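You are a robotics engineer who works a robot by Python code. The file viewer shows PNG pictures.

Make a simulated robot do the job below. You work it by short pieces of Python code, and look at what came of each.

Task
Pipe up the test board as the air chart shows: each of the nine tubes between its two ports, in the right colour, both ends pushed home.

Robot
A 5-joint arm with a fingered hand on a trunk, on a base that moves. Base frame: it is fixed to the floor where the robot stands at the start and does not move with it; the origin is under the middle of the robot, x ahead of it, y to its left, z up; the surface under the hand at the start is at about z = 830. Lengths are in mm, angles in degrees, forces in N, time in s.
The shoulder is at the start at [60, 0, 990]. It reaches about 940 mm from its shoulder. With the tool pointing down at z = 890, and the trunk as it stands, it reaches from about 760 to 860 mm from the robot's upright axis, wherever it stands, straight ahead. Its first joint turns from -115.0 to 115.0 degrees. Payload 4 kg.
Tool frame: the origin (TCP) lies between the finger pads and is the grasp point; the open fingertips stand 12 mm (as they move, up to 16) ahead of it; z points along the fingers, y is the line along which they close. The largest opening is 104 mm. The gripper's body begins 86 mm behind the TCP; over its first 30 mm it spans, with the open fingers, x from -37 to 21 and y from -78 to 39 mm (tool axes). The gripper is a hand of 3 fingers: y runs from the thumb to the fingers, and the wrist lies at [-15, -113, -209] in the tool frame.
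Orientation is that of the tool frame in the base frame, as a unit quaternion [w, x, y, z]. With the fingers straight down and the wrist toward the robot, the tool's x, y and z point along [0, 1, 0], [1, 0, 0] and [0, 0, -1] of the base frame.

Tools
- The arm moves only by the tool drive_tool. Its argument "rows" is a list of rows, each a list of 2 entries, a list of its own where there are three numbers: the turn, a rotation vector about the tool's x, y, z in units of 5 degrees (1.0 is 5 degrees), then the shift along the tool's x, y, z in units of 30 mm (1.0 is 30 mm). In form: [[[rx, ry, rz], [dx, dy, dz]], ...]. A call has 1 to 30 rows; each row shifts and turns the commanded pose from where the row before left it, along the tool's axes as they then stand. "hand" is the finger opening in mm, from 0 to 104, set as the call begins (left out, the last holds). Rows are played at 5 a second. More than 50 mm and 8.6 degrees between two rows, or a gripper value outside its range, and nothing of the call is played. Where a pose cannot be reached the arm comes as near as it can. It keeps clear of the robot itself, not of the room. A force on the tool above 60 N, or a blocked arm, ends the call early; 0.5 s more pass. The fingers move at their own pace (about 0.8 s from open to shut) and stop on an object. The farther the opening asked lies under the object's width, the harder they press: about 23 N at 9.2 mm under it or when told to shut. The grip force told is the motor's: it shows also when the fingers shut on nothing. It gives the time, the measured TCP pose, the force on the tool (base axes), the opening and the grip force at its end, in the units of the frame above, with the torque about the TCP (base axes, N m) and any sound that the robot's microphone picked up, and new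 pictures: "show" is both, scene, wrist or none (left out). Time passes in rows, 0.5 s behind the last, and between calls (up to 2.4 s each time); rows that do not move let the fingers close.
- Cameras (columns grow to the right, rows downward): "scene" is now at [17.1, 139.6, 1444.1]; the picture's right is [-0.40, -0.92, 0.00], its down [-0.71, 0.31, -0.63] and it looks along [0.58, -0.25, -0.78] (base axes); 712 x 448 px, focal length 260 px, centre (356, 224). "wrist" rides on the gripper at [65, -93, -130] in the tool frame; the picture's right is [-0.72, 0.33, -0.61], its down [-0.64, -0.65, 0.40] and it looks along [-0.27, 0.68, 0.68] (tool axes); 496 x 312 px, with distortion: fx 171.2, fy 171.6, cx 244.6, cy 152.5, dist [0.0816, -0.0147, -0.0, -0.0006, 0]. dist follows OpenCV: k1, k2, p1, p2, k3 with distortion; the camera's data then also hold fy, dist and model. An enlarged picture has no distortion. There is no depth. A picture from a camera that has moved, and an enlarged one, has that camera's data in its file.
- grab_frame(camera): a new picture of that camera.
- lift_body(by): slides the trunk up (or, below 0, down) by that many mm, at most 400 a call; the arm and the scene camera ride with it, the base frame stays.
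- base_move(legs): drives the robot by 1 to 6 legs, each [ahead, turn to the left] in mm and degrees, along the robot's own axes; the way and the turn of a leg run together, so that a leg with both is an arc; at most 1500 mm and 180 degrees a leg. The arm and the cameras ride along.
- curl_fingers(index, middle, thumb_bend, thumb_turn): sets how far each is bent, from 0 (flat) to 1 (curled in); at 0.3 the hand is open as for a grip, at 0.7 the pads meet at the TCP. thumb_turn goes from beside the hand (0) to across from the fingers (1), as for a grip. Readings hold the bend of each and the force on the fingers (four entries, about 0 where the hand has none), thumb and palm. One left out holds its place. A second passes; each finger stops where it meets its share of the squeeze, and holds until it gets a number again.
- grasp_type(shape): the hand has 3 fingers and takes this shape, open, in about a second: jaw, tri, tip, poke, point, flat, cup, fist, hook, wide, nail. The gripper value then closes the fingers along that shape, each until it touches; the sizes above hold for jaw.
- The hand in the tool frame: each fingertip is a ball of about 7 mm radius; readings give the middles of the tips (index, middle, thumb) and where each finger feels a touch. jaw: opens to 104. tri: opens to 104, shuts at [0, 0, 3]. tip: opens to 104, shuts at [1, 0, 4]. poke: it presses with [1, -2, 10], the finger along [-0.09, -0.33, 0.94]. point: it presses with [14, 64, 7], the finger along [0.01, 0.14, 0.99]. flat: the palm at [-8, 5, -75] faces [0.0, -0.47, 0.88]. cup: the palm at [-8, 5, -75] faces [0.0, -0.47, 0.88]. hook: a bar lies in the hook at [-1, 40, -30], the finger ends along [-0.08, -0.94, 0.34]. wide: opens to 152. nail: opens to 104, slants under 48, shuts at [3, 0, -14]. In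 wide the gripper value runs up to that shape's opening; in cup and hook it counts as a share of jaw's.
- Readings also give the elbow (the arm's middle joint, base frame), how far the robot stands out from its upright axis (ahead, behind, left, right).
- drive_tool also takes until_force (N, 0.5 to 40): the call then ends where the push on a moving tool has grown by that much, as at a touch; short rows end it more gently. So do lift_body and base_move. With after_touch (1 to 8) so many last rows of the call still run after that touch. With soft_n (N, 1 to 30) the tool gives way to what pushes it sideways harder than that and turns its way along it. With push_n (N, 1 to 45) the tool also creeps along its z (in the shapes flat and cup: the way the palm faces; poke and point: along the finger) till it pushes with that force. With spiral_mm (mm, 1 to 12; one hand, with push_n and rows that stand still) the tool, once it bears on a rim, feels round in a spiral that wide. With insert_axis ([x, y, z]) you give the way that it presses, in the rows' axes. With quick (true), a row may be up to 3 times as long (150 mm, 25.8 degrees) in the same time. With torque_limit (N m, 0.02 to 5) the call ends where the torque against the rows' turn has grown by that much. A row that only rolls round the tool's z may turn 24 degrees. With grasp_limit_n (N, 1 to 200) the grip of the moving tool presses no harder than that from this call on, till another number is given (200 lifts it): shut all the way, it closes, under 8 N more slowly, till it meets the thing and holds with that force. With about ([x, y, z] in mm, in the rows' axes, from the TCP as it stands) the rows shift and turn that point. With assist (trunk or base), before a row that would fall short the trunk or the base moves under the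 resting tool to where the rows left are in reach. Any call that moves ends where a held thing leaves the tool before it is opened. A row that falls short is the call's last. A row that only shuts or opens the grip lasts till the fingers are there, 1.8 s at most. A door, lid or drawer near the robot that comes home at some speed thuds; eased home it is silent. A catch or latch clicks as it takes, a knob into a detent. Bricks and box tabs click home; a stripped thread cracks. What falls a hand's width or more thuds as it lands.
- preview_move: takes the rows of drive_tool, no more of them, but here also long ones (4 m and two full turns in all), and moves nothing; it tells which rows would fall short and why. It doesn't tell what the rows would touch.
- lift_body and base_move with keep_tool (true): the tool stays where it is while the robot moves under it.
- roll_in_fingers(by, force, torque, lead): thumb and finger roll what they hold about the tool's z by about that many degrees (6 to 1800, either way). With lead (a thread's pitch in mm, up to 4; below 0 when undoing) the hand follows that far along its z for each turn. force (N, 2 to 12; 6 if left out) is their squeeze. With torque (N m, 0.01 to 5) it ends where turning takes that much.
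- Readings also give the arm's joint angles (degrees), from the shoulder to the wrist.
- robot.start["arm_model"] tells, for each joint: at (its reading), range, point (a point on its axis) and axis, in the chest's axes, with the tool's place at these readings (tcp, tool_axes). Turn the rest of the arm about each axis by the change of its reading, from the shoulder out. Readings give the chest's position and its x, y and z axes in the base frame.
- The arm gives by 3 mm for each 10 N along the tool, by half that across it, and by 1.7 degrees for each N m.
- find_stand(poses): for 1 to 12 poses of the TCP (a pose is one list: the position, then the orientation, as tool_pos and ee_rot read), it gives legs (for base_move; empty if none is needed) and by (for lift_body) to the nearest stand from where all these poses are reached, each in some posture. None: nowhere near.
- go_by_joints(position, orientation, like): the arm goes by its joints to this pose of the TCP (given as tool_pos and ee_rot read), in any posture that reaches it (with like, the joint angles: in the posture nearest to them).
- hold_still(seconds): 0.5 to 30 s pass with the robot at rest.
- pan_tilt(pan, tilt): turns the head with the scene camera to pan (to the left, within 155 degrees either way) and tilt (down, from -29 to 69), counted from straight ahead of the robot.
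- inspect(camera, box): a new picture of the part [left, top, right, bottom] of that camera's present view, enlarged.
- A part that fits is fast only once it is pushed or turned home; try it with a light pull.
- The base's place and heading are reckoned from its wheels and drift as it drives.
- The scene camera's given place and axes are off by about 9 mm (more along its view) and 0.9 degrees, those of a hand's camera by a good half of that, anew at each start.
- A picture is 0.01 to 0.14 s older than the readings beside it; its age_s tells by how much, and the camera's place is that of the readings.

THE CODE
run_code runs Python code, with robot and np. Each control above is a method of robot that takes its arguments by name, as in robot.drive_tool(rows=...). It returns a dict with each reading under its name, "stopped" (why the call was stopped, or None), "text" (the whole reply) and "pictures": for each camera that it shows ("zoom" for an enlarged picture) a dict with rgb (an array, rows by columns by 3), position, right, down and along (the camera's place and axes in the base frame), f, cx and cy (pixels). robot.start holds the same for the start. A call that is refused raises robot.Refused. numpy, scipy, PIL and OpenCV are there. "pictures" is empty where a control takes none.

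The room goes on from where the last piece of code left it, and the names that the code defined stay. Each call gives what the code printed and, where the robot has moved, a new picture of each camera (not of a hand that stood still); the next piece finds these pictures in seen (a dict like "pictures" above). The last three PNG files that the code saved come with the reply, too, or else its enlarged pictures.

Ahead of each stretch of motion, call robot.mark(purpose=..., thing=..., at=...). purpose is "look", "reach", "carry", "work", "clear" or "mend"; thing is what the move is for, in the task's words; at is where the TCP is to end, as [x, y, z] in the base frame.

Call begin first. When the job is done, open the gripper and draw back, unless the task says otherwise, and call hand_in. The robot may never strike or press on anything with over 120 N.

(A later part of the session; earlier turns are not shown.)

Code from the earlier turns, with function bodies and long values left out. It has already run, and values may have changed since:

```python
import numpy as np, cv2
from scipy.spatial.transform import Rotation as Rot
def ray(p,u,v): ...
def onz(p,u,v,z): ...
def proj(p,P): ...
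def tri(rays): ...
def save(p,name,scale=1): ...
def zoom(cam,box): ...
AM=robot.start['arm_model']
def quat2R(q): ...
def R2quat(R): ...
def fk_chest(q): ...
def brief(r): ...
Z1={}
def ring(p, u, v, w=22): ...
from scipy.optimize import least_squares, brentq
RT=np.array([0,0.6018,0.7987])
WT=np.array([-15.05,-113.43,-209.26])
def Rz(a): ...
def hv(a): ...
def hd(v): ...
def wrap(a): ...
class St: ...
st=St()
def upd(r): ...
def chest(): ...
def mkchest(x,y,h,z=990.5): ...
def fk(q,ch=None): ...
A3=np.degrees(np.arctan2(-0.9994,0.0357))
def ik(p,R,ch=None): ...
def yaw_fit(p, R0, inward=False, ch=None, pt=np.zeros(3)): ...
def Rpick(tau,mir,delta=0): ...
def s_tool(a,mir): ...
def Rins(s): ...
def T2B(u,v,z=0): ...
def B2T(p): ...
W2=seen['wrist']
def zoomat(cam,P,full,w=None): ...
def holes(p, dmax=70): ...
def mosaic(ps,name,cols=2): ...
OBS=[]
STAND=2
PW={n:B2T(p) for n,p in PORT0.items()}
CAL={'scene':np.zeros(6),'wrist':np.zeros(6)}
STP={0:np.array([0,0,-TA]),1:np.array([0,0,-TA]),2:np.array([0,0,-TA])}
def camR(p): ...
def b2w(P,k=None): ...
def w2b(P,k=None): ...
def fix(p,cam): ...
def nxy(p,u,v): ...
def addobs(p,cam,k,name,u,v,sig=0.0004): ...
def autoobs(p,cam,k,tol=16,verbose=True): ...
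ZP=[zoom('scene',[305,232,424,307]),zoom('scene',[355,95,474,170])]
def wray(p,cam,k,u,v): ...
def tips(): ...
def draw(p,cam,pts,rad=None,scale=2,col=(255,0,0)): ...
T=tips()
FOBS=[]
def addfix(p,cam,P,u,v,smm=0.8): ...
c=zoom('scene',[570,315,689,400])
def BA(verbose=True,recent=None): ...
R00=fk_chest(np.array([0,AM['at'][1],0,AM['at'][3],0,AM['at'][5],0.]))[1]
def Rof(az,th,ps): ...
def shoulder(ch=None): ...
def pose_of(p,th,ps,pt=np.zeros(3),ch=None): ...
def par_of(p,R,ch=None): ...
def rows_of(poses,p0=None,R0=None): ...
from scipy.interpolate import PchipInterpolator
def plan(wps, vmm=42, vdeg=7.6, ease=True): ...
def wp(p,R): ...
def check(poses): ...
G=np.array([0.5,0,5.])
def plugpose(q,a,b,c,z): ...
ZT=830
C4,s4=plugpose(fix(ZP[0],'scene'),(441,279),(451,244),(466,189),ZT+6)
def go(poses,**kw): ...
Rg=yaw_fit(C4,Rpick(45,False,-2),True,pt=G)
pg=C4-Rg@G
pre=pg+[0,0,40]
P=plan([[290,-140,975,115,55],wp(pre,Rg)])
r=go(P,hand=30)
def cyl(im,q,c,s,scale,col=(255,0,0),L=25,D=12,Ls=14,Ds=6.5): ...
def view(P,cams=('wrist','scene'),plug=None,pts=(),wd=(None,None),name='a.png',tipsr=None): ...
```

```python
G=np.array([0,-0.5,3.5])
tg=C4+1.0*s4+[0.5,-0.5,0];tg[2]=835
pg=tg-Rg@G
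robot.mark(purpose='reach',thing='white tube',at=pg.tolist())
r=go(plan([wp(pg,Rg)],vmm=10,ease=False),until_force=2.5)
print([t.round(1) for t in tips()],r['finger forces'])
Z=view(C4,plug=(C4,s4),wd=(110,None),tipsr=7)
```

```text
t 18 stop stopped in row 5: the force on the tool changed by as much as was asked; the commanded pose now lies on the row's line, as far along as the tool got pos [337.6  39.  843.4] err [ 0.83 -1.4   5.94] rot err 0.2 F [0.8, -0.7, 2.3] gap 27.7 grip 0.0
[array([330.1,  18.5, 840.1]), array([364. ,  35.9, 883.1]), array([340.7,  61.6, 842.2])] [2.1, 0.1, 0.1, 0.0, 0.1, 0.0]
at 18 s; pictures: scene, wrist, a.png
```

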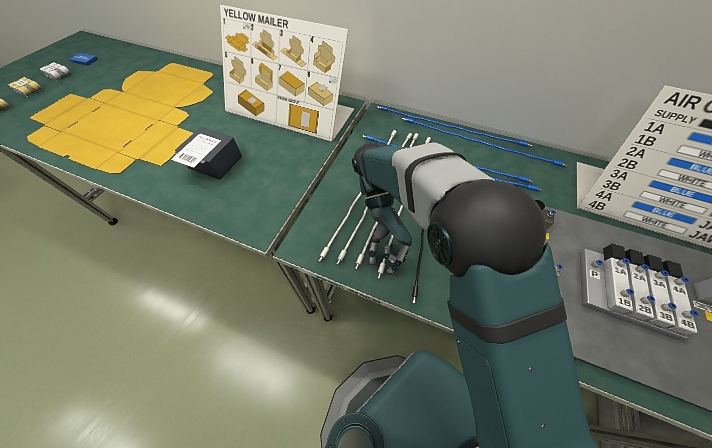

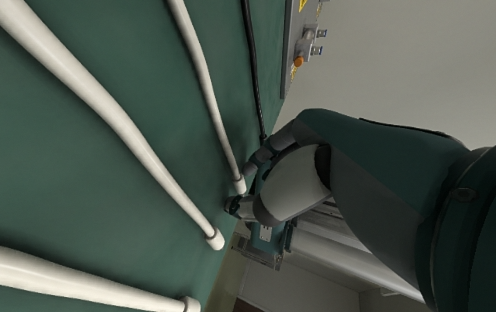

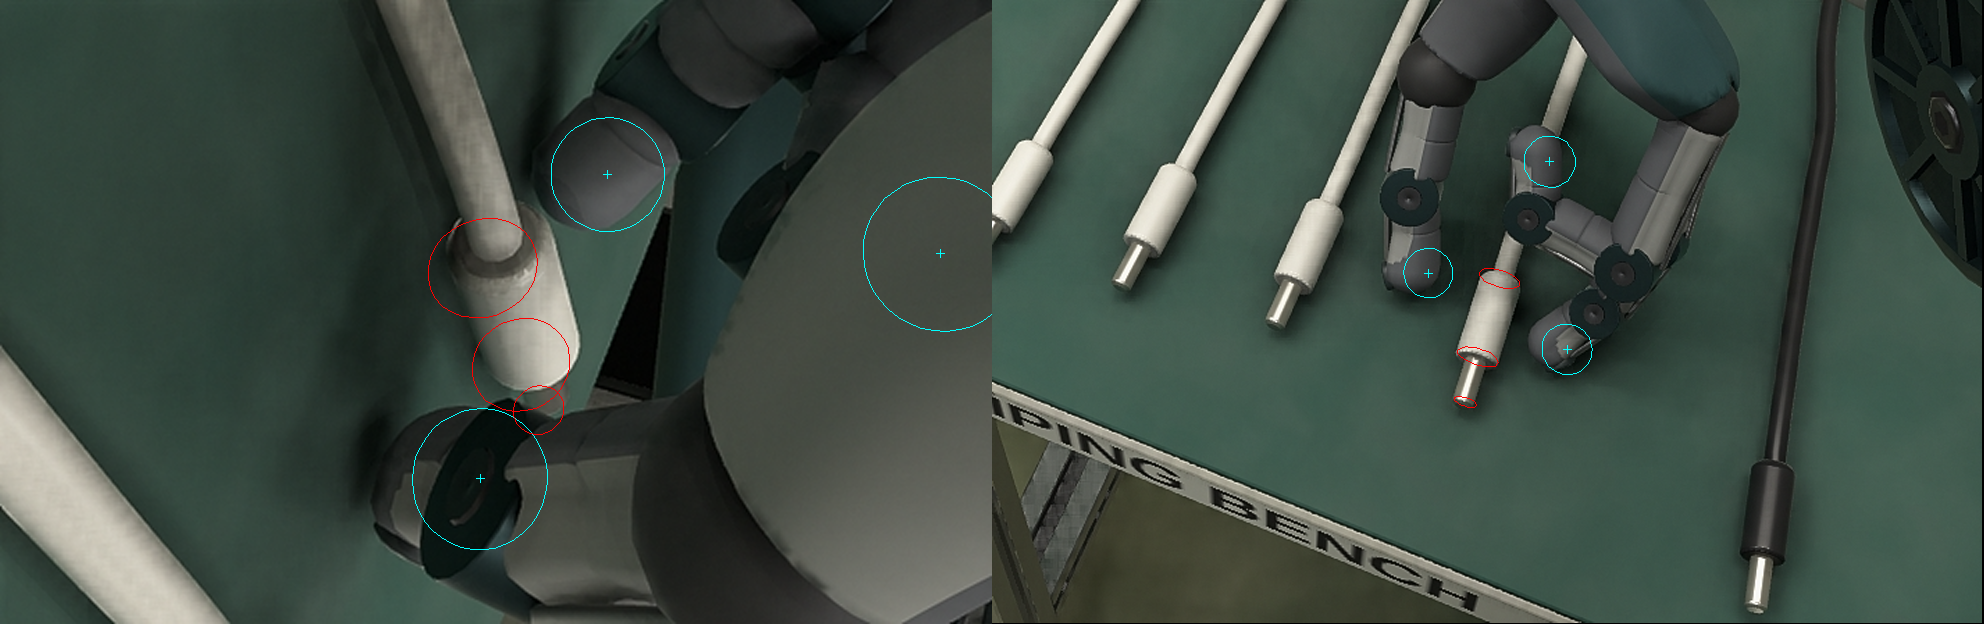

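```python
Rg=yaw_fit(C4,Rpick(45,False,1),True,pt=G)
g=st.p+st.R@G;g[2]-=1.2;g[1]+=0.8
P=[(g-Rg@G,Rg)]*4
r=go(P,hand=0);print(r['text'])
print([t.round(1) for t in tips()])
Z=view(C4,plug=(C4+[0,0,2.3],s4),wd=(110,None),tipsr=7)
```

```text
t 20 stop None pos [338.5  41.4 842.5] err [0.9  1.52 0.27] rot err 0.5 F [0.5, -0.8, 0.8] gap 4.4 grip 14.0
clock: 19.8
tool_pos: [338.5, 41.4, 842.5]
ee_rot: [-0.039, 0.917, -0.106, -0.383]
wrist_force: [0.5, -0.8, 0.8]
mean force: [0.37, -0.31, 0.66]
ft_torque: [0.03, -0.04, 0.02]
finger_gap: 4.4
grip_force: 14.0
shape: tip
bend: [0.66, 0.93, 0.68, 1.0]
finger forces: [4.7, 0.0, 0.0, 0.1, 4.6, 0.1]
fingertips: [[1.3, 11.7, 3.5], [-9.4, -3.7, -46.7], [-0.1, -10.9, 3.1]]
touch: [[0.3, 6.6, 5.2], -, [2.1, -6.2, 4.2]]
joint angles: [-67.2, 48.1, 0.0, 80.1, 0.0, 108.0, 121.4]
elbow: [249.3, -43.8, 1190.2]
joints allow a turn about the tool's z of: [0.0, 0.0]
trunk travel left (down, up): [-503.0, 487.0]
robot x, y, heading: [-32.2, -171.9, -32.8]
stands out: [340.0, 286.0, 598.0, 326.0]
chest position: [-31.4, -169.1, 990.4]
chest axes: [[0.8381, -0.5456, 0.0], [0.5456, 0.8381, -0.0003], [0.0002, 0.0002, 1.0]]
head pan, tilt: [49.9, 57.9]
[array([334.3,  30.3, 839.2]), array([365.3,  39.4, 882. ]), array([338.7,  52.5, 840.3])]
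at 20 s; pictures: scene, wrist, a.png
```

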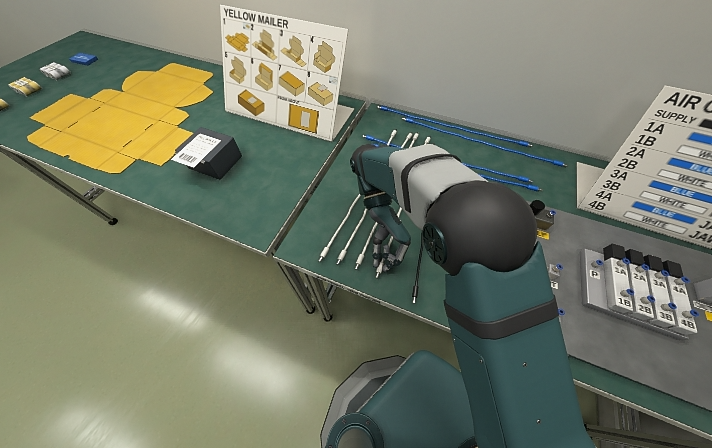

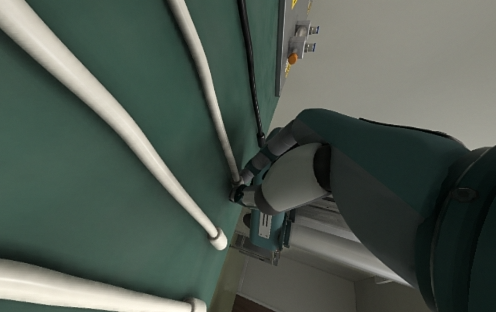

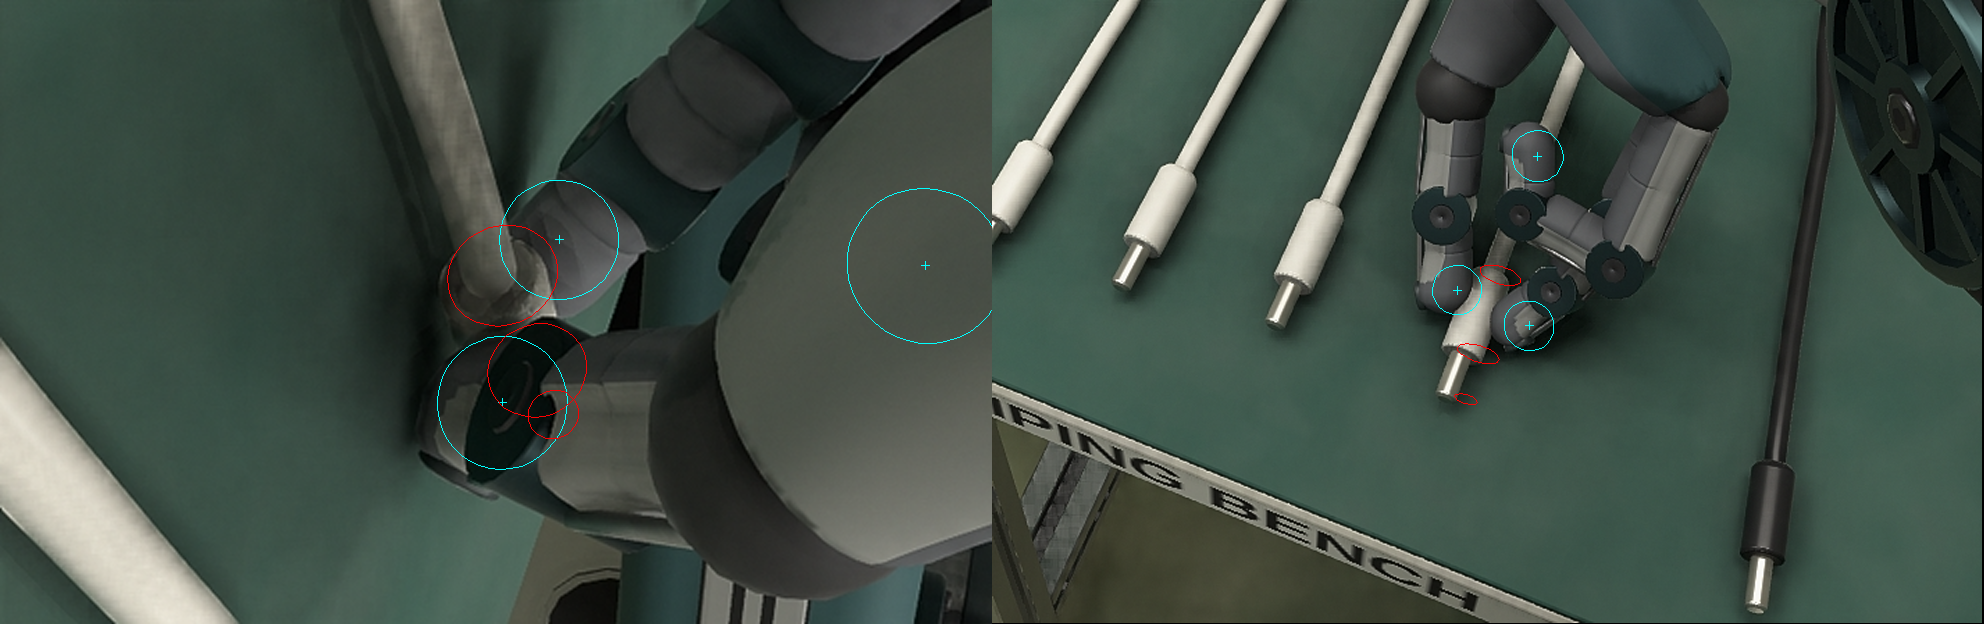

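```python
th,ps=par_of(st.p,st.R);print(th,ps)
p4B=w2b(PW['4B'])
robot.mark(purpose='carry',thing='white tube',at=(p4B+[0,0,15]).tolist())
P=plan([np.r_[st.p+[3,-3,35],th,ps],[370,-60,975,122,105]],vmm=35);check(P)
r=go(P);print(r['text'])
Z=view(st.p,wd=(110,None),tipsr=7)
```

```text
146.20743311139225 121.28259370583848
n 7 all ok True qmin [-67.  19.   0.  80.   0.  98. 105.] qmax [-50.  46.   0.  96.   0. 113. 121.]
t 22 stop None pos [368.5 -58.8 974.5] err [-1.5  1.2 -0.5] rot err 0.2 F [-0.5, -0.3, 0.1] gap 7.1 grip 10.1
clock: 21.7
tool_pos: [368.5, -58.8, 974.5]
ee_rot: [-0.231, 0.936, -0.065, -0.256]
wrist_force: [-0.5, -0.3, 0.1]
ft_torque: [0.02, -0.01, 0.02]
finger_gap: 7.1
grip_force: 10.1
shape: tip
bend: [0.67, 1.0, 0.67, 1.0]
finger forces: [8.3, 0.1, 0.0, 0.0, 8.2, 0.0]
fingertips: [[0.8, 10.5, 3.9], [-8.4, -2.1, -58.1], [-0.2, -10.9, 2.6]]
touch: [[1.6, 4.3, 5.4], -, [0.5, -6.1, 4.0]]
joint angles: [-50.7, 18.5, 0.0, 96.1, 0.0, 97.3, 105.3]
elbow: [153.6, -158.8, 1300.3]
joints allow a turn about the tool's z of: [0.0, 0.0]
trunk travel left (down, up): [-503.0, 487.0]
robot x, y, heading: [-32.2, -171.9, -32.8]
stands out: [428.0, 286.0, 438.0, 326.0]
chest position: [-31.5, -169.1, 990.3]
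chest axes: [[0.8381, -0.5455, 0.0001], [0.5455, 0.8381, -0.0002], [0.0, 0.0002, 1.0]]
head pan, tilt: [49.9, 57.9]
at 22 s; pictures: scene, wrist, a.png
```

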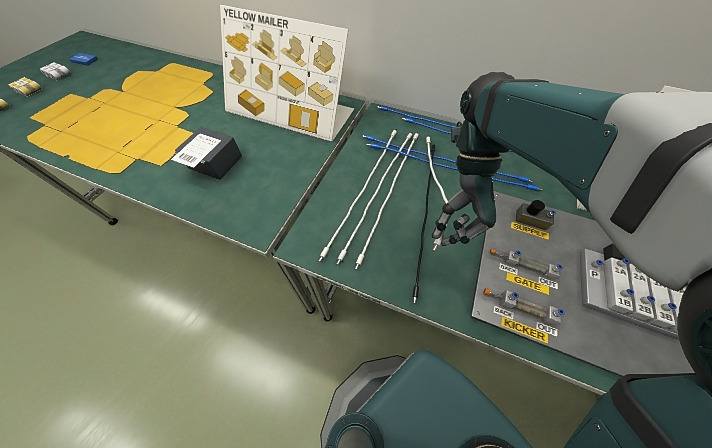

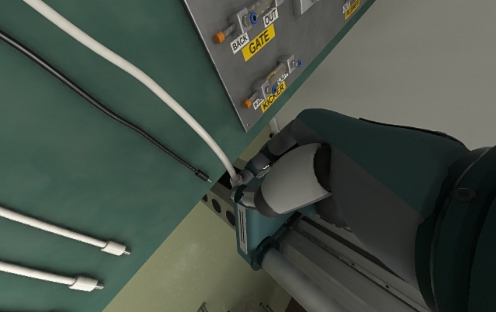

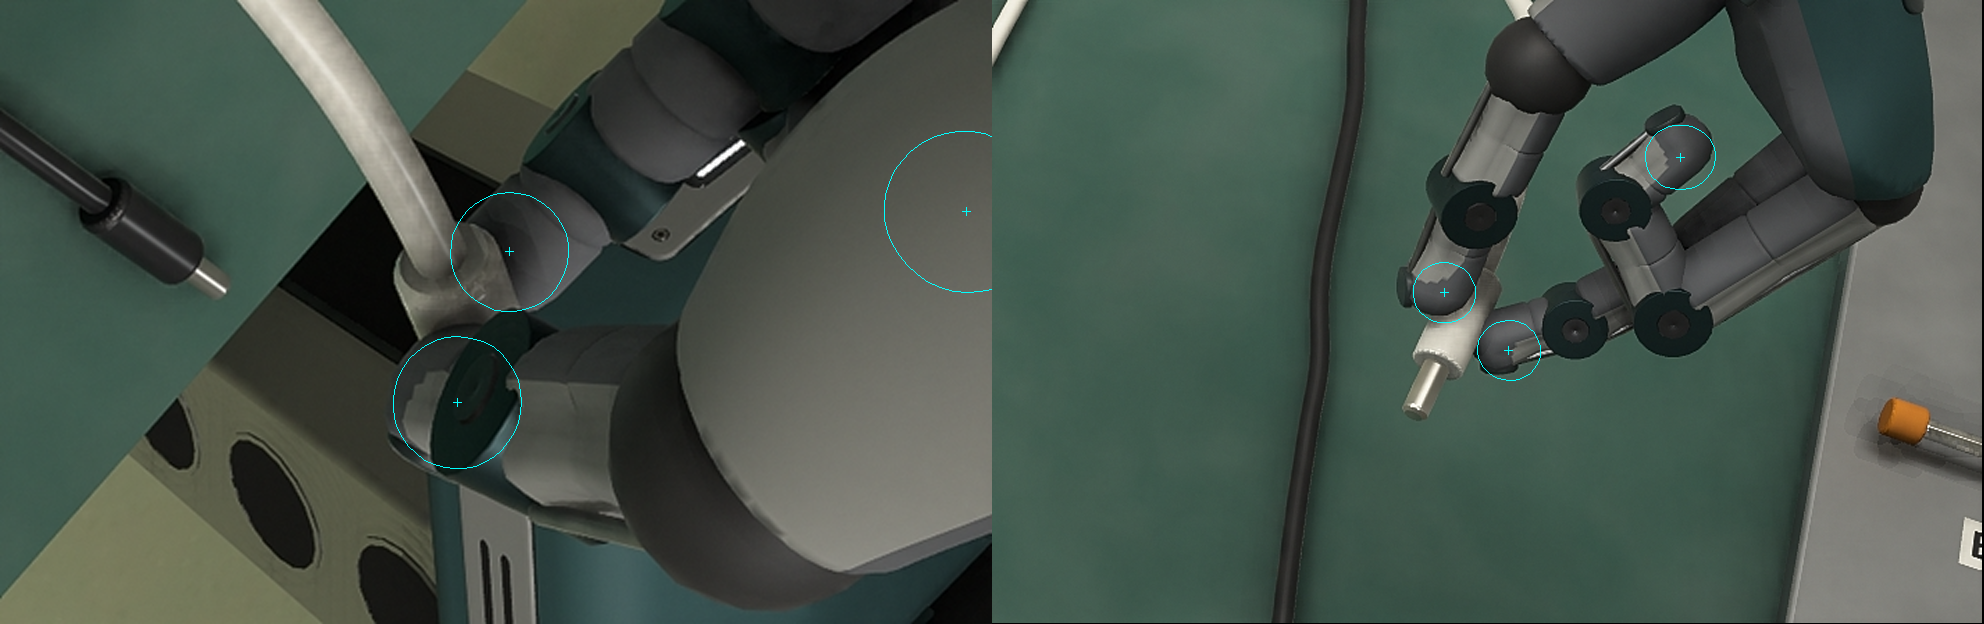

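```python
zw=zoom('wrist',[225,0,345,110]);autoobs(zw,'wrist',2,8)
BA()
Zs=zoom('scene',[400,125,519,200]);
Fs=seen['scene'];Fw=seen['wrist']
def fitplug(obs,c0,s0,prior=None):
    # obs: (picture,cam,t along axis from the sleeve's middle,u,v,sigma mm)
    def f(x):
        c=x[:3];s=x[3:]/np.linalg.norm(x[3:]);o=[]
        for p,cam,t,u,v,sg in obs:
            a,d=ray(fix(p,cam),u,v);o+=list(np.cross(c+t*s-a,d)/sg)
        if prior is not None: o+=list(np.cross(prior-c,s)/1.0)
        return np.r_[o,(np.linalg.norm(x[3:])-1)*10,(c-c0)/30,(s-s0)/1.]
    so=least_squares(f,np.r_[c0,s0]);x=so.x;print('fit cost %.1f'%so.cost);return x[:3],x[3:]/np.linalg.norm(x[3:])
LS=12.5;LT=26.5
c,s=fitplug([(Z['wrist'],'wrist',-LS,440/2,265/2,.5),(Z['scene'],'scene',LT,423/1.39,410/1.39,.5),(Z['scene'],'scene',LS,444/1.39,361/1.39,.5)],st.p,st.R@s_tool(45,False),st.p+st.R@np.array([1,-.7,4.7]))
print('in tool',st.R.T@(c-st.p),st.R.T@s,'world',s)
Z=view(st.p,plug=(c,s),wd=(110,None),tipsr=7)
mosaic([Zs,zw],'b.png')
```

```text
wrist [('KO', np.float64(1.5)), ('GB', np.float64(2.5))]
res mm rms 0.07 max 0.23 n 63 cal {'scene': array([-0.21,  8.15, 20.97, -0.03,  0.33,  0.3 ]), 'wrist': array([-1.48, -0.43, -4.33, -0.38,  0.01, -0.14])} sd [1.5  1.74 1.77 0.1  0.12 0.16 0.56 0.65 1.17 0.11 0.09 0.17] stand [  7.98 -23.26   6.12]
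fit cost 0.8
in tool [ 0.32 -1.31  5.67] [-0.81  0.02  0.58] world [-0.97  0.25 -0.04]
at 22 s; pictures: a.png, b.png
```

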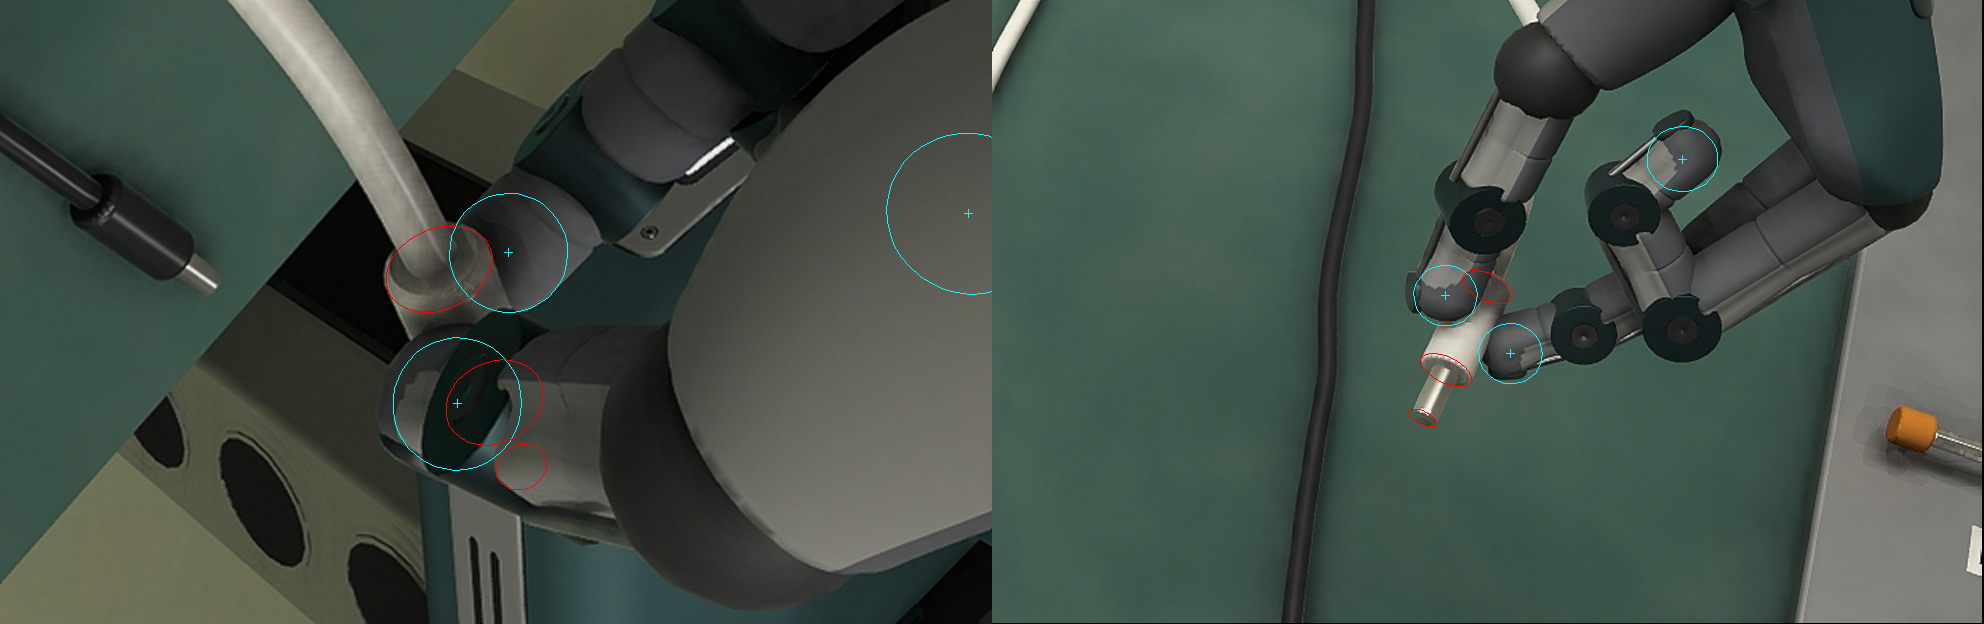

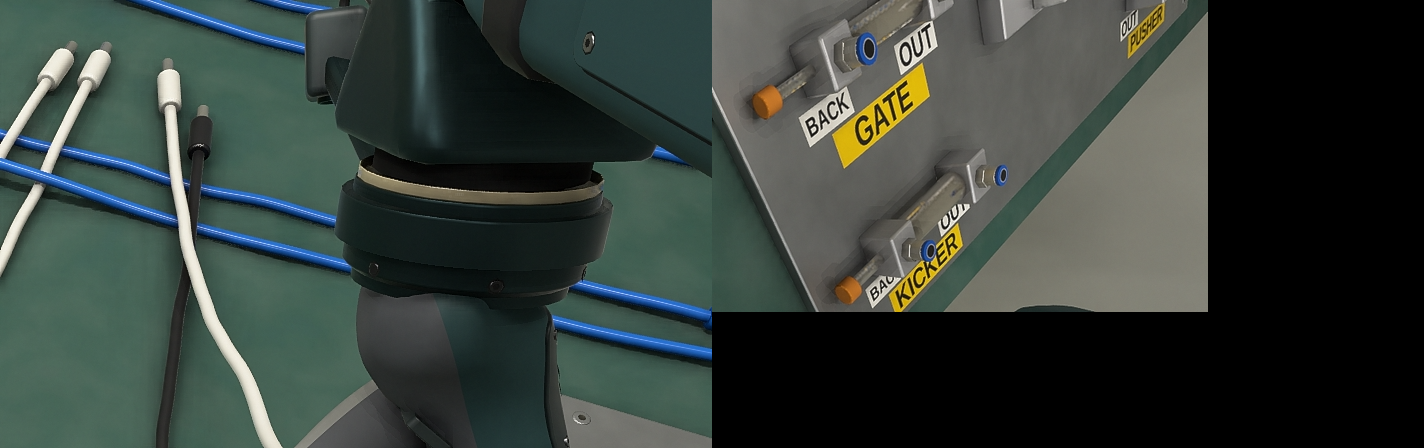

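```python
def ontoolx(p,cam,u,v,x):
    o,d=ray(fix(p,cam),u,v);o=st.R.T@(o-st.p);d=st.R.T@d;return o+d*(x-o[0])/d[0]
for n,u,v,x in [('thIP',1487,222,-8),('thMP',1540,68,0),('ixDIP',1584,335,-7),('mPIP',1681,330,-18),('mDIP',1623,215,-16),('mMCP',1895,205,-12)]:
    print(n,ontoolx(Z['scene'],'scene',(u-992)/1.39,v/1.39,x))
ct,sT=st.R.T@(c-st.p),st.R.T@s
def inspose(port,h,ct,sT,inward=False):
    # stem tip h above the port's mouth
    tip=ct+LT*sT;P=w2b(PW[port])+[0,0,h];R=yaw_fit(P,Rins(sT),inward,pt=tip);return P-R@tip,R
p,R=inspose('4B',20,ct,sT);print(p,ik(p,R),par_of(p,R))
P=plan([[400,-300,1010,80,80],wp(p+[0,15,35],R),wp(p,R)]);check(P)
r=go(P);print(r['finger forces'],r['touch'])
r=upd(robot.pan_tilt(pan=-2,tilt=48))
```

```text
thIP [ -8.   -20.38 -19.74]
thMP [  0.   -35.64 -51.5 ]
ixDIP [ -7.    15.   -13.48]
mPIP [-18.    23.41 -31.95]
mDIP [-16.    -4.31 -42.69]
mMCP [-12.    34.44 -80.  ]
[ 384.64 -560.62  949.43] (array([ 15.68,   4.56,   0.  , 139.14,   0.  , -24.99,  67.74]), np.float64(0.006562897067665814), True) (np.float64(28.69880872621107), np.float64(67.738379463297))
n 16 all ok True qmin [-47. -14.   0.  99.   0. -25.  68.] qmax [ 16.  15.   0. 140.   0.  94. 102.]
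t 25 stop stopped in row 9: the held thing left the tool; the commanded pose is now the measured one pos [ 401.3 -322.4 1008.9] err [ 16.66 238.22  59.47] rot err 49.2 F [-0.4, -0.7, 0.7] gap 0.0 grip 21.0
Traceback (most recent call last):
  File "code21", line 11, in <module>
    r=go(P);print(r['finger forces'],r['touch'])
                                     ~^^^^^^^^^
KeyError: 'touch'
at 25 s; pictures: scene, wrist
```

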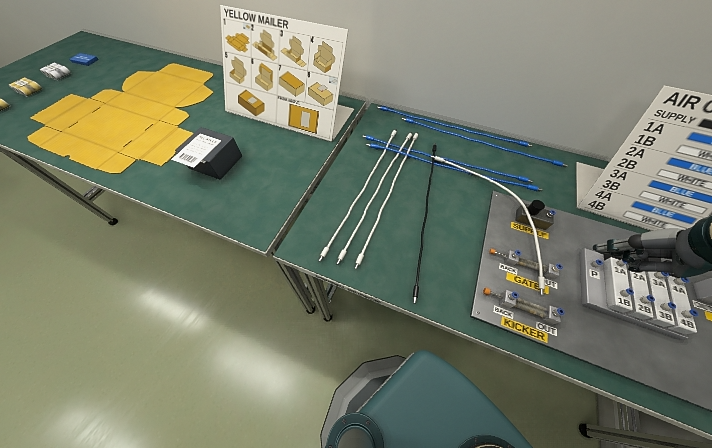

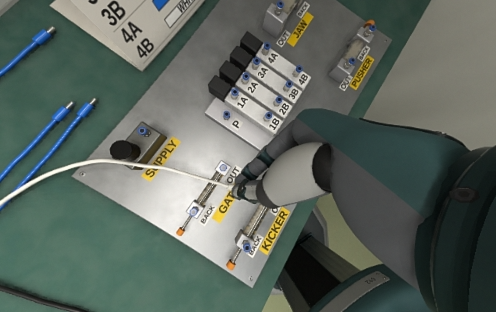

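```python
print(st.r['text'])
for b in ([215,35,315,135],[260,0,385,90],[110,110,240,225],[180,150,290,275]):
    z=zoom('wrist',b);autoobs(z,'wrist',2,6)
BA()
a=zoom('scene',[480,225,599,300]);b=zoom('scene',[420,140,570,235]);c_=zoom('wrist',[170,140,290,230]);d=zoom('scene',[580,215,700,290])
mosaic([a,b,c_,d],'a.png')
```

```text
clock: 24.7
tool_pos: [401.3, -322.4, 1008.9]
ee_rot: [-0.277, 0.947, -0.057, 0.152]
wrist_force: [-0.4, -0.7, 0.7]
ft_torque: [0.03, -0.02, -0.02]
finger_gap: 0.0
grip_force: 21.0
shape: tip
bend: [0.67, 0.93, 0.7, 1.0]
finger forces: [0.0, 0.1, 0.0, 0.0, 0.0, 0.0]
fingertips: [[1.7, 5.0, 5.5], [-8.3, -4.4, -48.6], [-1.2, -5.6, 2.6]]
joint angles: [-10.3, -8.3, 0.0, 120.1, 0.0, 53.1, 79.1]
elbow: [9.4, -198.0, 1331.7]
joints allow a turn about the tool's z of: [0.0, 0.0]
trunk travel left (down, up): [-503.0, 487.0]
robot x, y, heading: [-32.2, -171.9, -32.8]
stands out: [485.0, 286.0, 326.0, 326.0]
chest position: [-31.5, -168.8, 989.7]
chest axes: [[0.8381, -0.5456, 0.0006], [0.5456, 0.8381, 0.0006], [-0.0008, -0.0002, 1.0]]
head pan, tilt: [49.9, 57.9]
heard: thud
stopped in row 9: the held thing left the tool; the commanded pose is now the measured one
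wrist [('1B', np.float64(1.3)), ('P', np.float64(1.2)), ('2B', np.float64(1.2)), ('1A', np.float64(1.2)), ('3B', np.float64(1.2)), ('2A', np.float64(1.1)), ('4B', np.float64(1.1)), ('3A', np.float64(1.0)), ('4A', np.float64(1.0))]
wrist [('3B', np.float64(1.2)), ('4B', np.float64(1.2)), ('PO', np.float64(2.5)), ('3A', np.float64(1.1)), ('4A', np.float64(1.0)), ('PB', np.float64(2.2)), ('JO', np.float64(0.9))]
wrist [('GB', np.float64(1.4)), ('GO', np.float64(1.5)), ('SUP', np.float64(1.1)), ('P', np.float64(1.2))]
wrist [('KB', np.float64(1.5)), ('GB', np.float64(1.4)), ('GO', np.float64(1.5))]
res mm rms 0.07 max 0.23 n 86 cal {'scene': array([ 0.07,  8.87, 21.33, -0.03,  0.31,  0.17]), 'wrist': array([-1.33, -0.78, -4.44, -0.38,  0.07, -0.3 ])} sd [1.19 1.55 1.28 0.08 0.11 0.14 0.45 0.49 1.02 0.07 0.06 0.15] stand [  8.7  -22.33   5.94]
at 27 s; pictures: a.png
```

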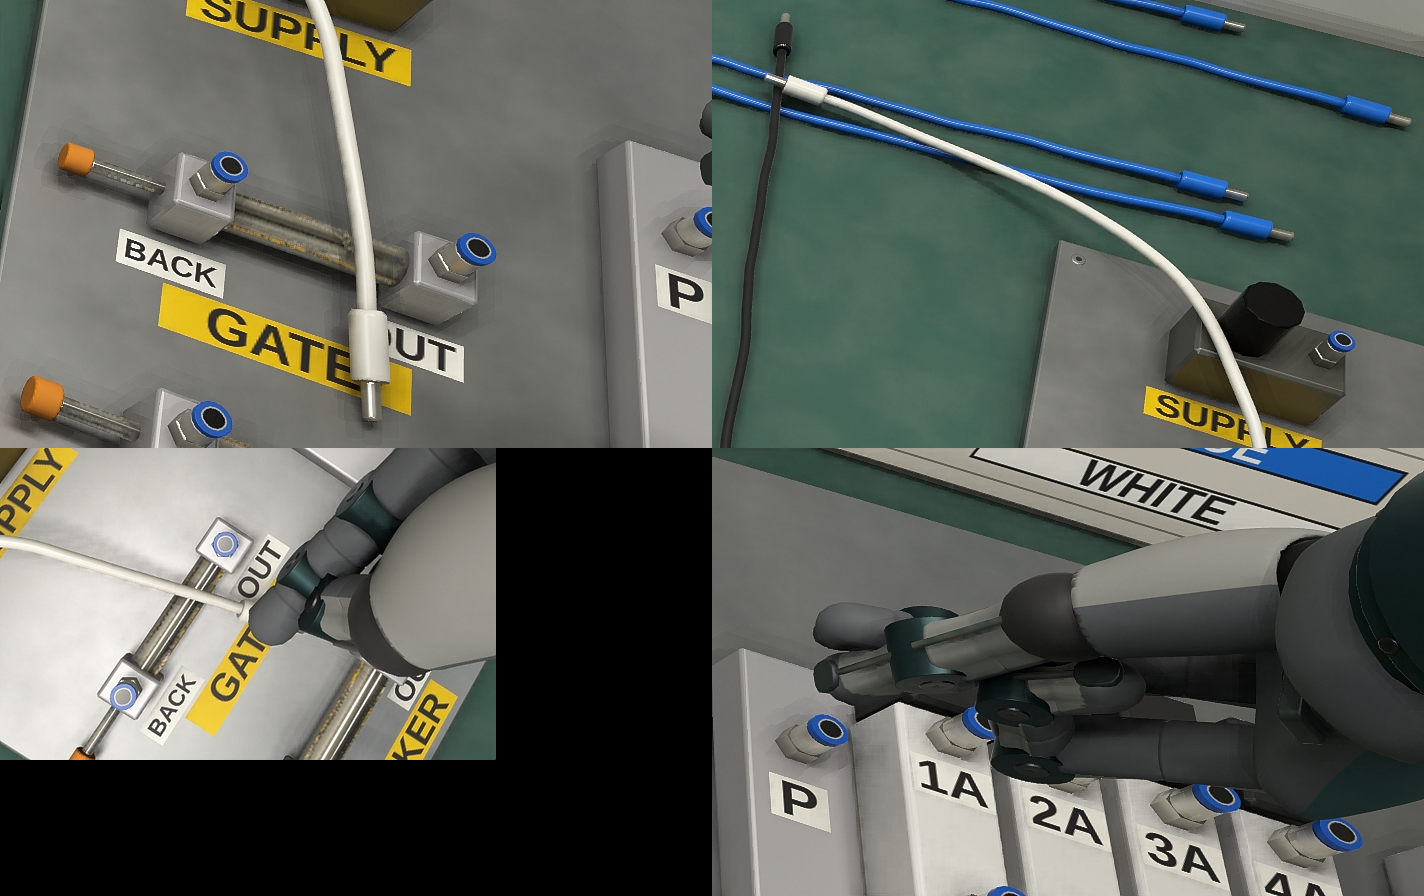

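```python
A_=zoom('scene',[490,235,590,298]);B_=zoom('wrist',[195,160,275,210])
mosaic([draw(A_,'scene',[],None,1.39),draw(B_,'wrist',[],None,2)],'a.png')
for n in ('GO','GB','KO','KB','4B','P'): print(n,w2b(PW[n]))
print(tri([ray(fix(a,'scene'),367,314),ray(fix(c_,'wrist'),243,162)]))
# board height from the corner screw seen by both cameras
s1=zoom('scene',[440,280,540,343]);s2=zoom('wrist',[215,245,295,295])
mosaic([s1,s2],'b.png')
```

```text
GO [ 430.42 -333.85  882.06]
GB [ 439.34 -248.11  882.08]
KO [ 325.72 -322.9   885.9 ]
KB [ 334.67 -237.14  885.93]
4B [ 390.5  -559.4   900.37]
P [ 471.19 -424.8   876.2 ]
(array([ 405.66, -307.95,  857.44]), [0.10849308825217589, 0.1084930882522528])
at 27 s; pictures: a.png, b.png
```

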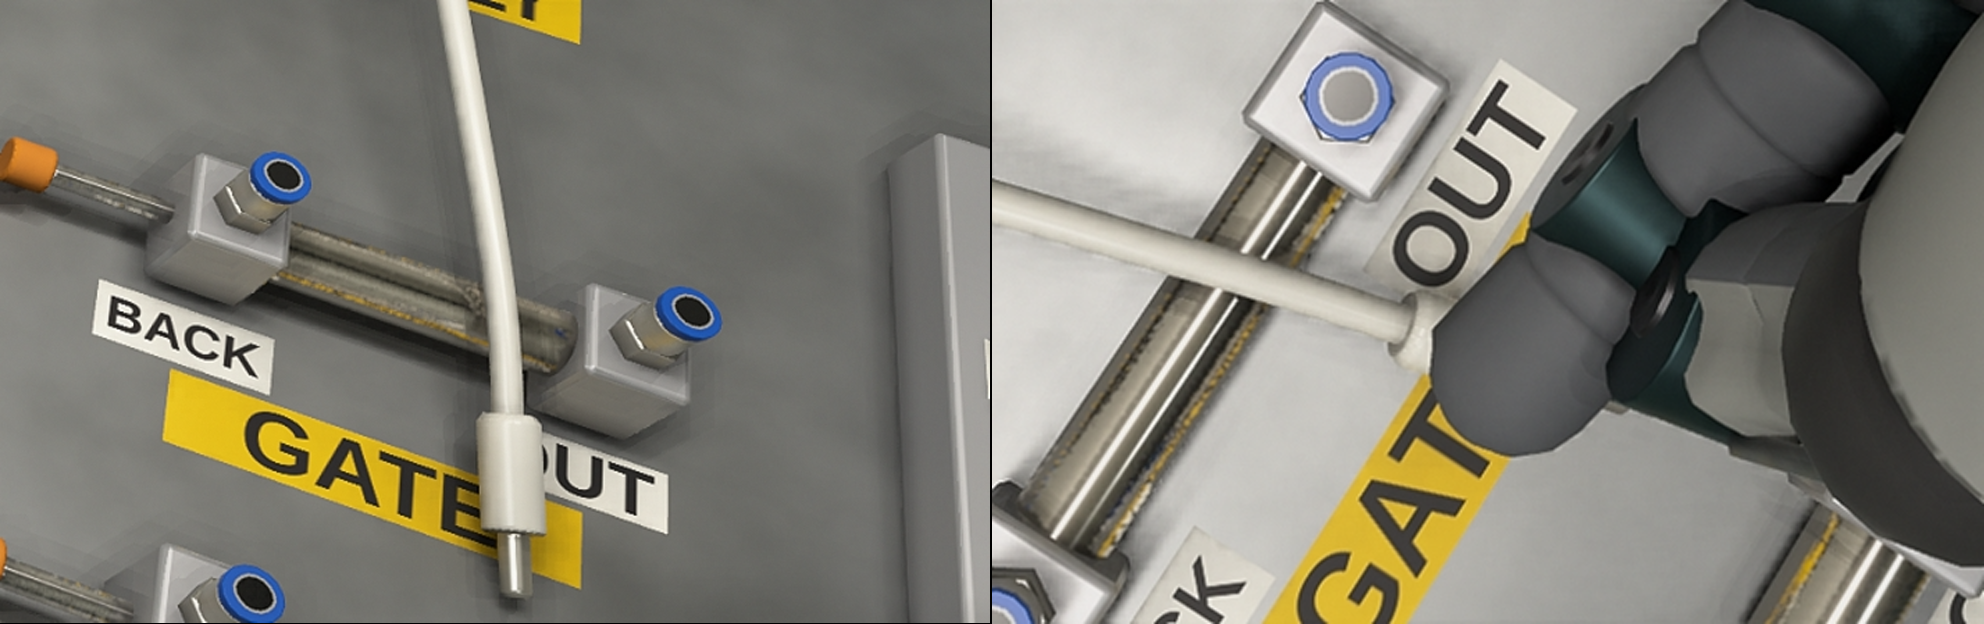

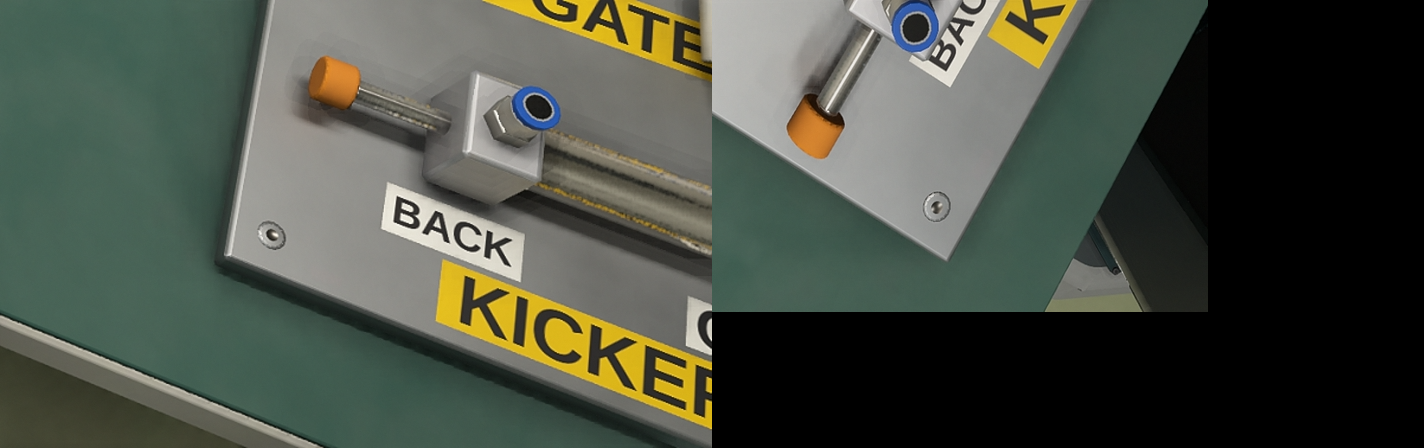

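```python
print('screw',tri([ray(fix(s1,'scene'),271.5,235),ray(fix(s2,'wrist'),936.5-712,206.5)]))
print('label',tri([ray(fix(A_,'scene'),667/1.39,475/1.39),ray(fix(B_,'wrist'),(1501-992)/2,60/2)]))
for s0 in ([-.95,-.25,-.2],[-.9,-.3,-.4]):
    c,s=fitplug([(B_,'wrist',-LS,(1412-992)/2,328/2,.5),(A_,'scene',-LS,509/1.39,420/1.39,.5),(A_,'scene',LS,513/1.39,526/1.39,.5),(A_,'scene',LT,515/1.39,594/1.39,.5)],np.array([393,-311,855.]),np.array(s0))
    print(c,s,hd(s))
# tube behind the sleeve, by stereo
def curve3(pa,ca,ptsa,pb,cb,ptsb):
    # for each pixel in a, the best match along polyline b
    B=np.array(ptsb,float);t=np.linspace(0,len(B)-1,200);Bi=np.c_[np.interp(t,range(len(B)),B[:,0]),np.interp(t,range(len(B)),B[:,1])]
    rb=[ray(fix(pb,cb),*x) for x in Bi];out=[]
    for x in ptsa:
        ra=ray(fix(pa,ca),*x);res=[tri([ra,b]) for b in rb];k=int(np.argmin([r_[1][0] for r_ in res]));out.append(np.r_[res[k][0],res[k][1][0]])
    return np.array(out)
print(curve3(A_,'scene',np.array([(506,380),(500,300),(490,220),(477,140)])/1.39,B_,'wrist',(np.array([(1405,326),(1300,290),(1200,258),(1100,228),(992,202)])-[992,0])/2))
def Rgrasp(c,s,sT,inward,ct=np.zeros(3),ch=None):
    # all orientations that put tool direction sT along s with the roll axis in the arm's plane
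    R0=Rot.align_vectors([s],[sT])[0].as_matrix();sh=shoulder(ch);out=[]
    def Rr(a): return Rot.from_rotvec(s*np.radians(a)).as_matrix()@R0
    def f(a):
        R=Rr(a);w=c-R@ct+R@WT-sh;r=R@RT;return r[0]*w[1]-r[1]*w[0]
    A=np.linspace(0,360,73);v=[f(a) for a in A]
    for i in range(72):
        if v[i]*v[i+1]<0: out.append(Rr(brentq(f,A[i],A[i+1])))
    return sorted(out,key=lambda R:(R@RT)[2])
for a_ in (45,50,55,60):
    for R in Rgrasp(c,s,s_tool(a_,True),True)[:1]:
        print(a_,'y',R[:,1],'z',R[:,2],ik(c,R)[::2],'cam',c+R@np.array([65,-93,-130]))
```

```text
screw (array([ 292.11, -182.27,  840.57]), [0.2632732586676067, 0.2632732586676038])
label (array([ 411.47, -351.78,  841.37]), [0.15390748653214723, 0.15390748653198483])
fit cost 1.3
[ 393.5  -308.72  855.79] [-0.99 -0.05 -0.16] -177.21596404961718
fit cost 2.1
[ 395.82 -311.48  851.29] [-0.8  -0.27 -0.53] -161.32813975290196
[[ 414.56 -307.    859.58    0.01]
 [ 432.32 -304.57  863.81    0.04]
 [ 450.46 -301.59  867.59    0.03]
 [ 468.16 -297.63  872.05    0.34]]
45 y [ 0.13  0.79 -0.6 ] z [-0.16 -0.58 -0.8 ] (array([-21.96,  17.18,   0.  , 116.44,   0.  ,  49.34, -89.7 ]), True) cam [ 340.94 -296.33 1014.18]
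50 y [ 0.13  0.79 -0.6 ] z [-0.07 -0.6  -0.8 ] (array([-22.07,  14.51,   0.  , 120.06,   0.  ,  44.35, -92.55]), True) cam [ 329.05 -297.42 1009.77]
55 y [ 0.13  0.78 -0.61] z [ 0.01 -0.61 -0.79] (array([-22.15,  11.93,   0.  , 123.74,   0.  ,  39.13, -95.3 ]), True) cam [ 317.42 -298.47 1004.45]
60 y [ 0.14  0.78 -0.61] z [ 0.1  -0.63 -0.77] (array([-22.23,   9.47,   0.  , 127.44,   0.  ,  33.68, -98.  ]), True) cam [ 306.18 -299.53  998.24]
at 27 s; pictures: none, as the robot has not moved
```

```python
A2_=zoom('scene',[410,130,510,193]);B2_=zoom('wrist',[0,140,130,260])
mosaic([draw(A2_,'scene',[],None,2)],'a.png');save(B2_,'b.png',2)
q=fix(A2_,'scene')
for z in (838,845,852): print(z,[onz(q,u,v,z) for u,v in ((140,150),(250,195))])
```

```text
838 [array([761.16, -13.38, 838.  ]), array([746.87, -63.39, 838.  ])]
845 [array([752.96, -12.84, 845.  ]), array([738.84, -62.24, 845.  ])]
852 [array([744.75, -12.3 , 852.  ]), array([730.81, -61.08, 852.  ])]
at 27 s; pictures: b.png
```

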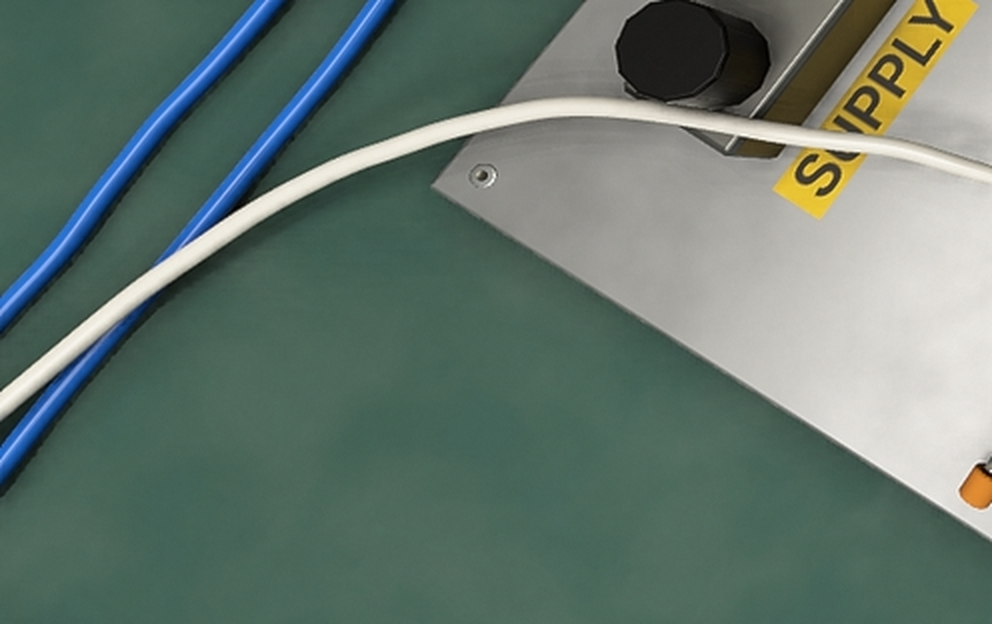

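View /workdir/runs/start0/a.png

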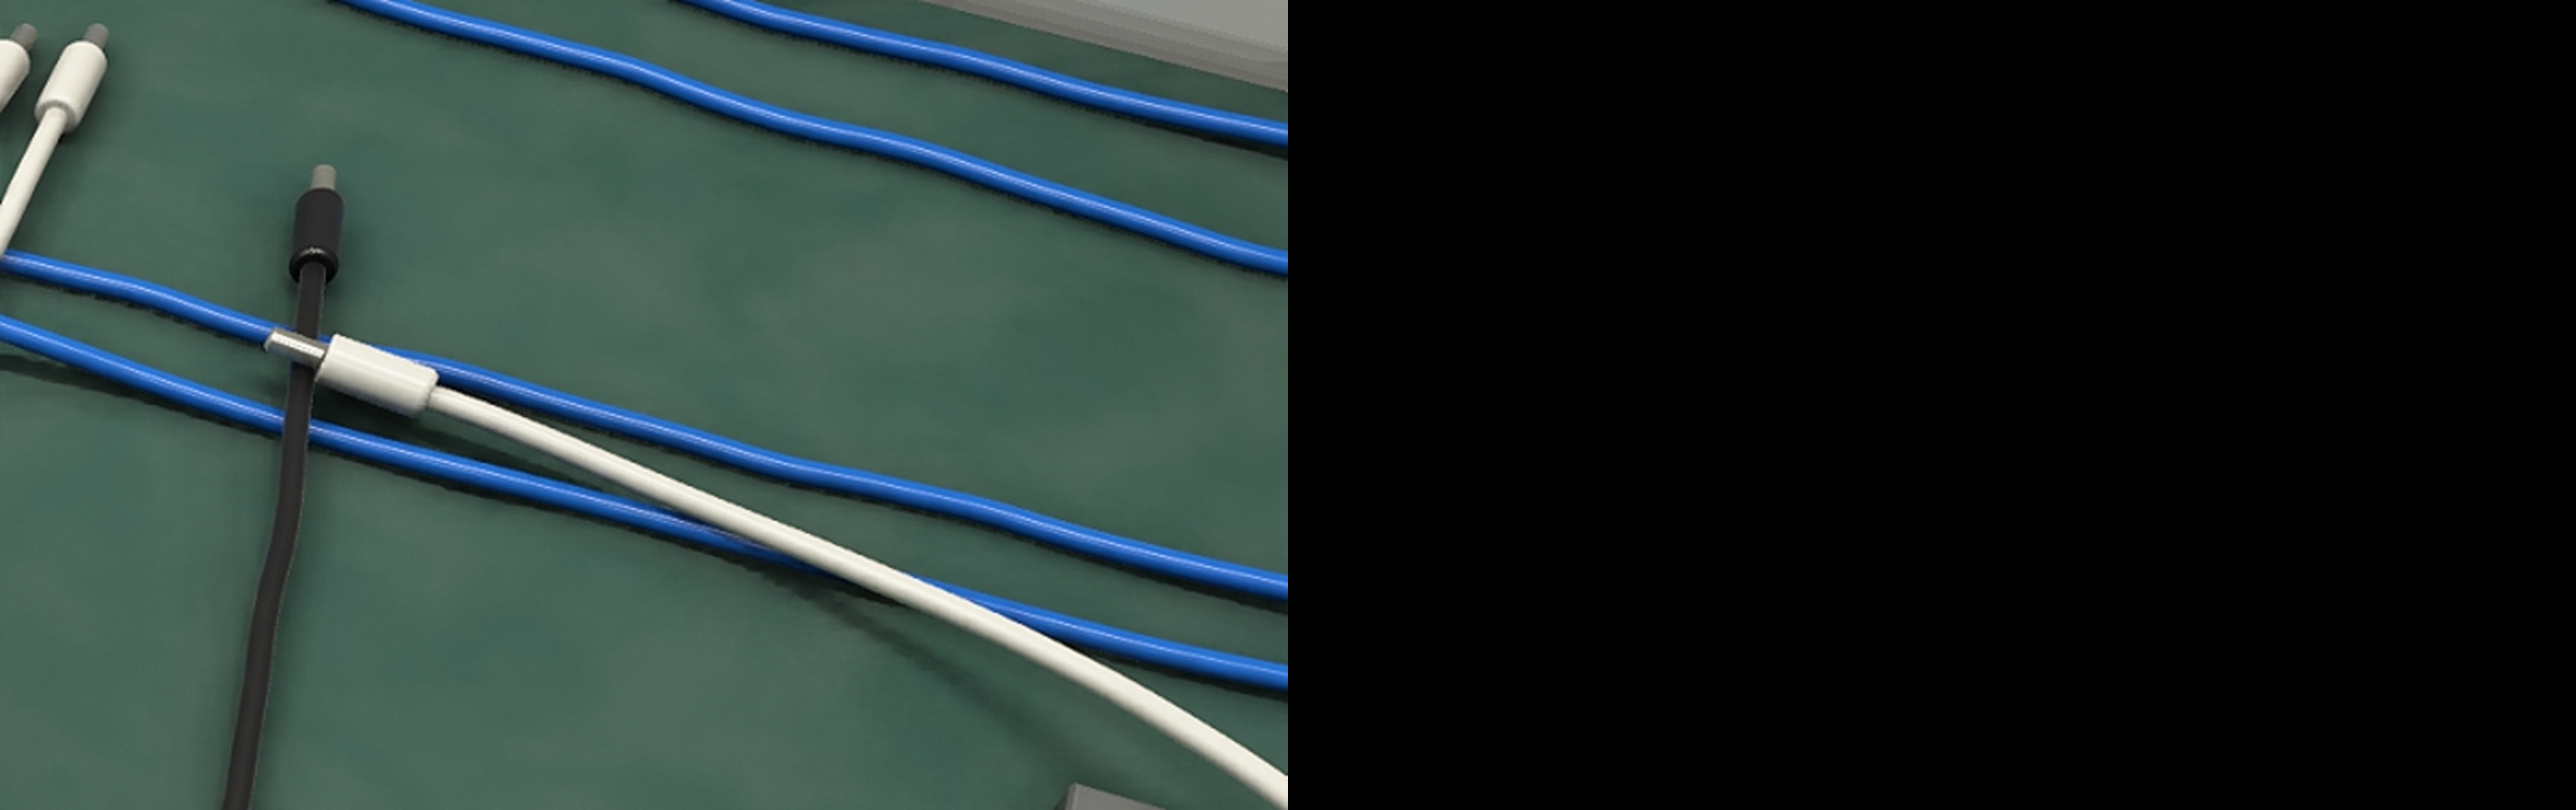

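```python
def centerline(p,mask,minlen=25):
    from skimage.morphology import skeletonize
    return np.argwhere(skeletonize(mask))[:,::-1]
A3_=zoom('scene',[485,195,604,295]);B3_=zoom('wrist',[125,140,245,215])
mosaic([draw(A3_,'scene',[],None,1.39),draw(B3_,'wrist',[],None,2)],'a.png')
try:
    import skimage;print('skimage ok')
except Exception as e: print(e)
```

```text
No module named 'skimage'
at 27 s; pictures: a.png
```

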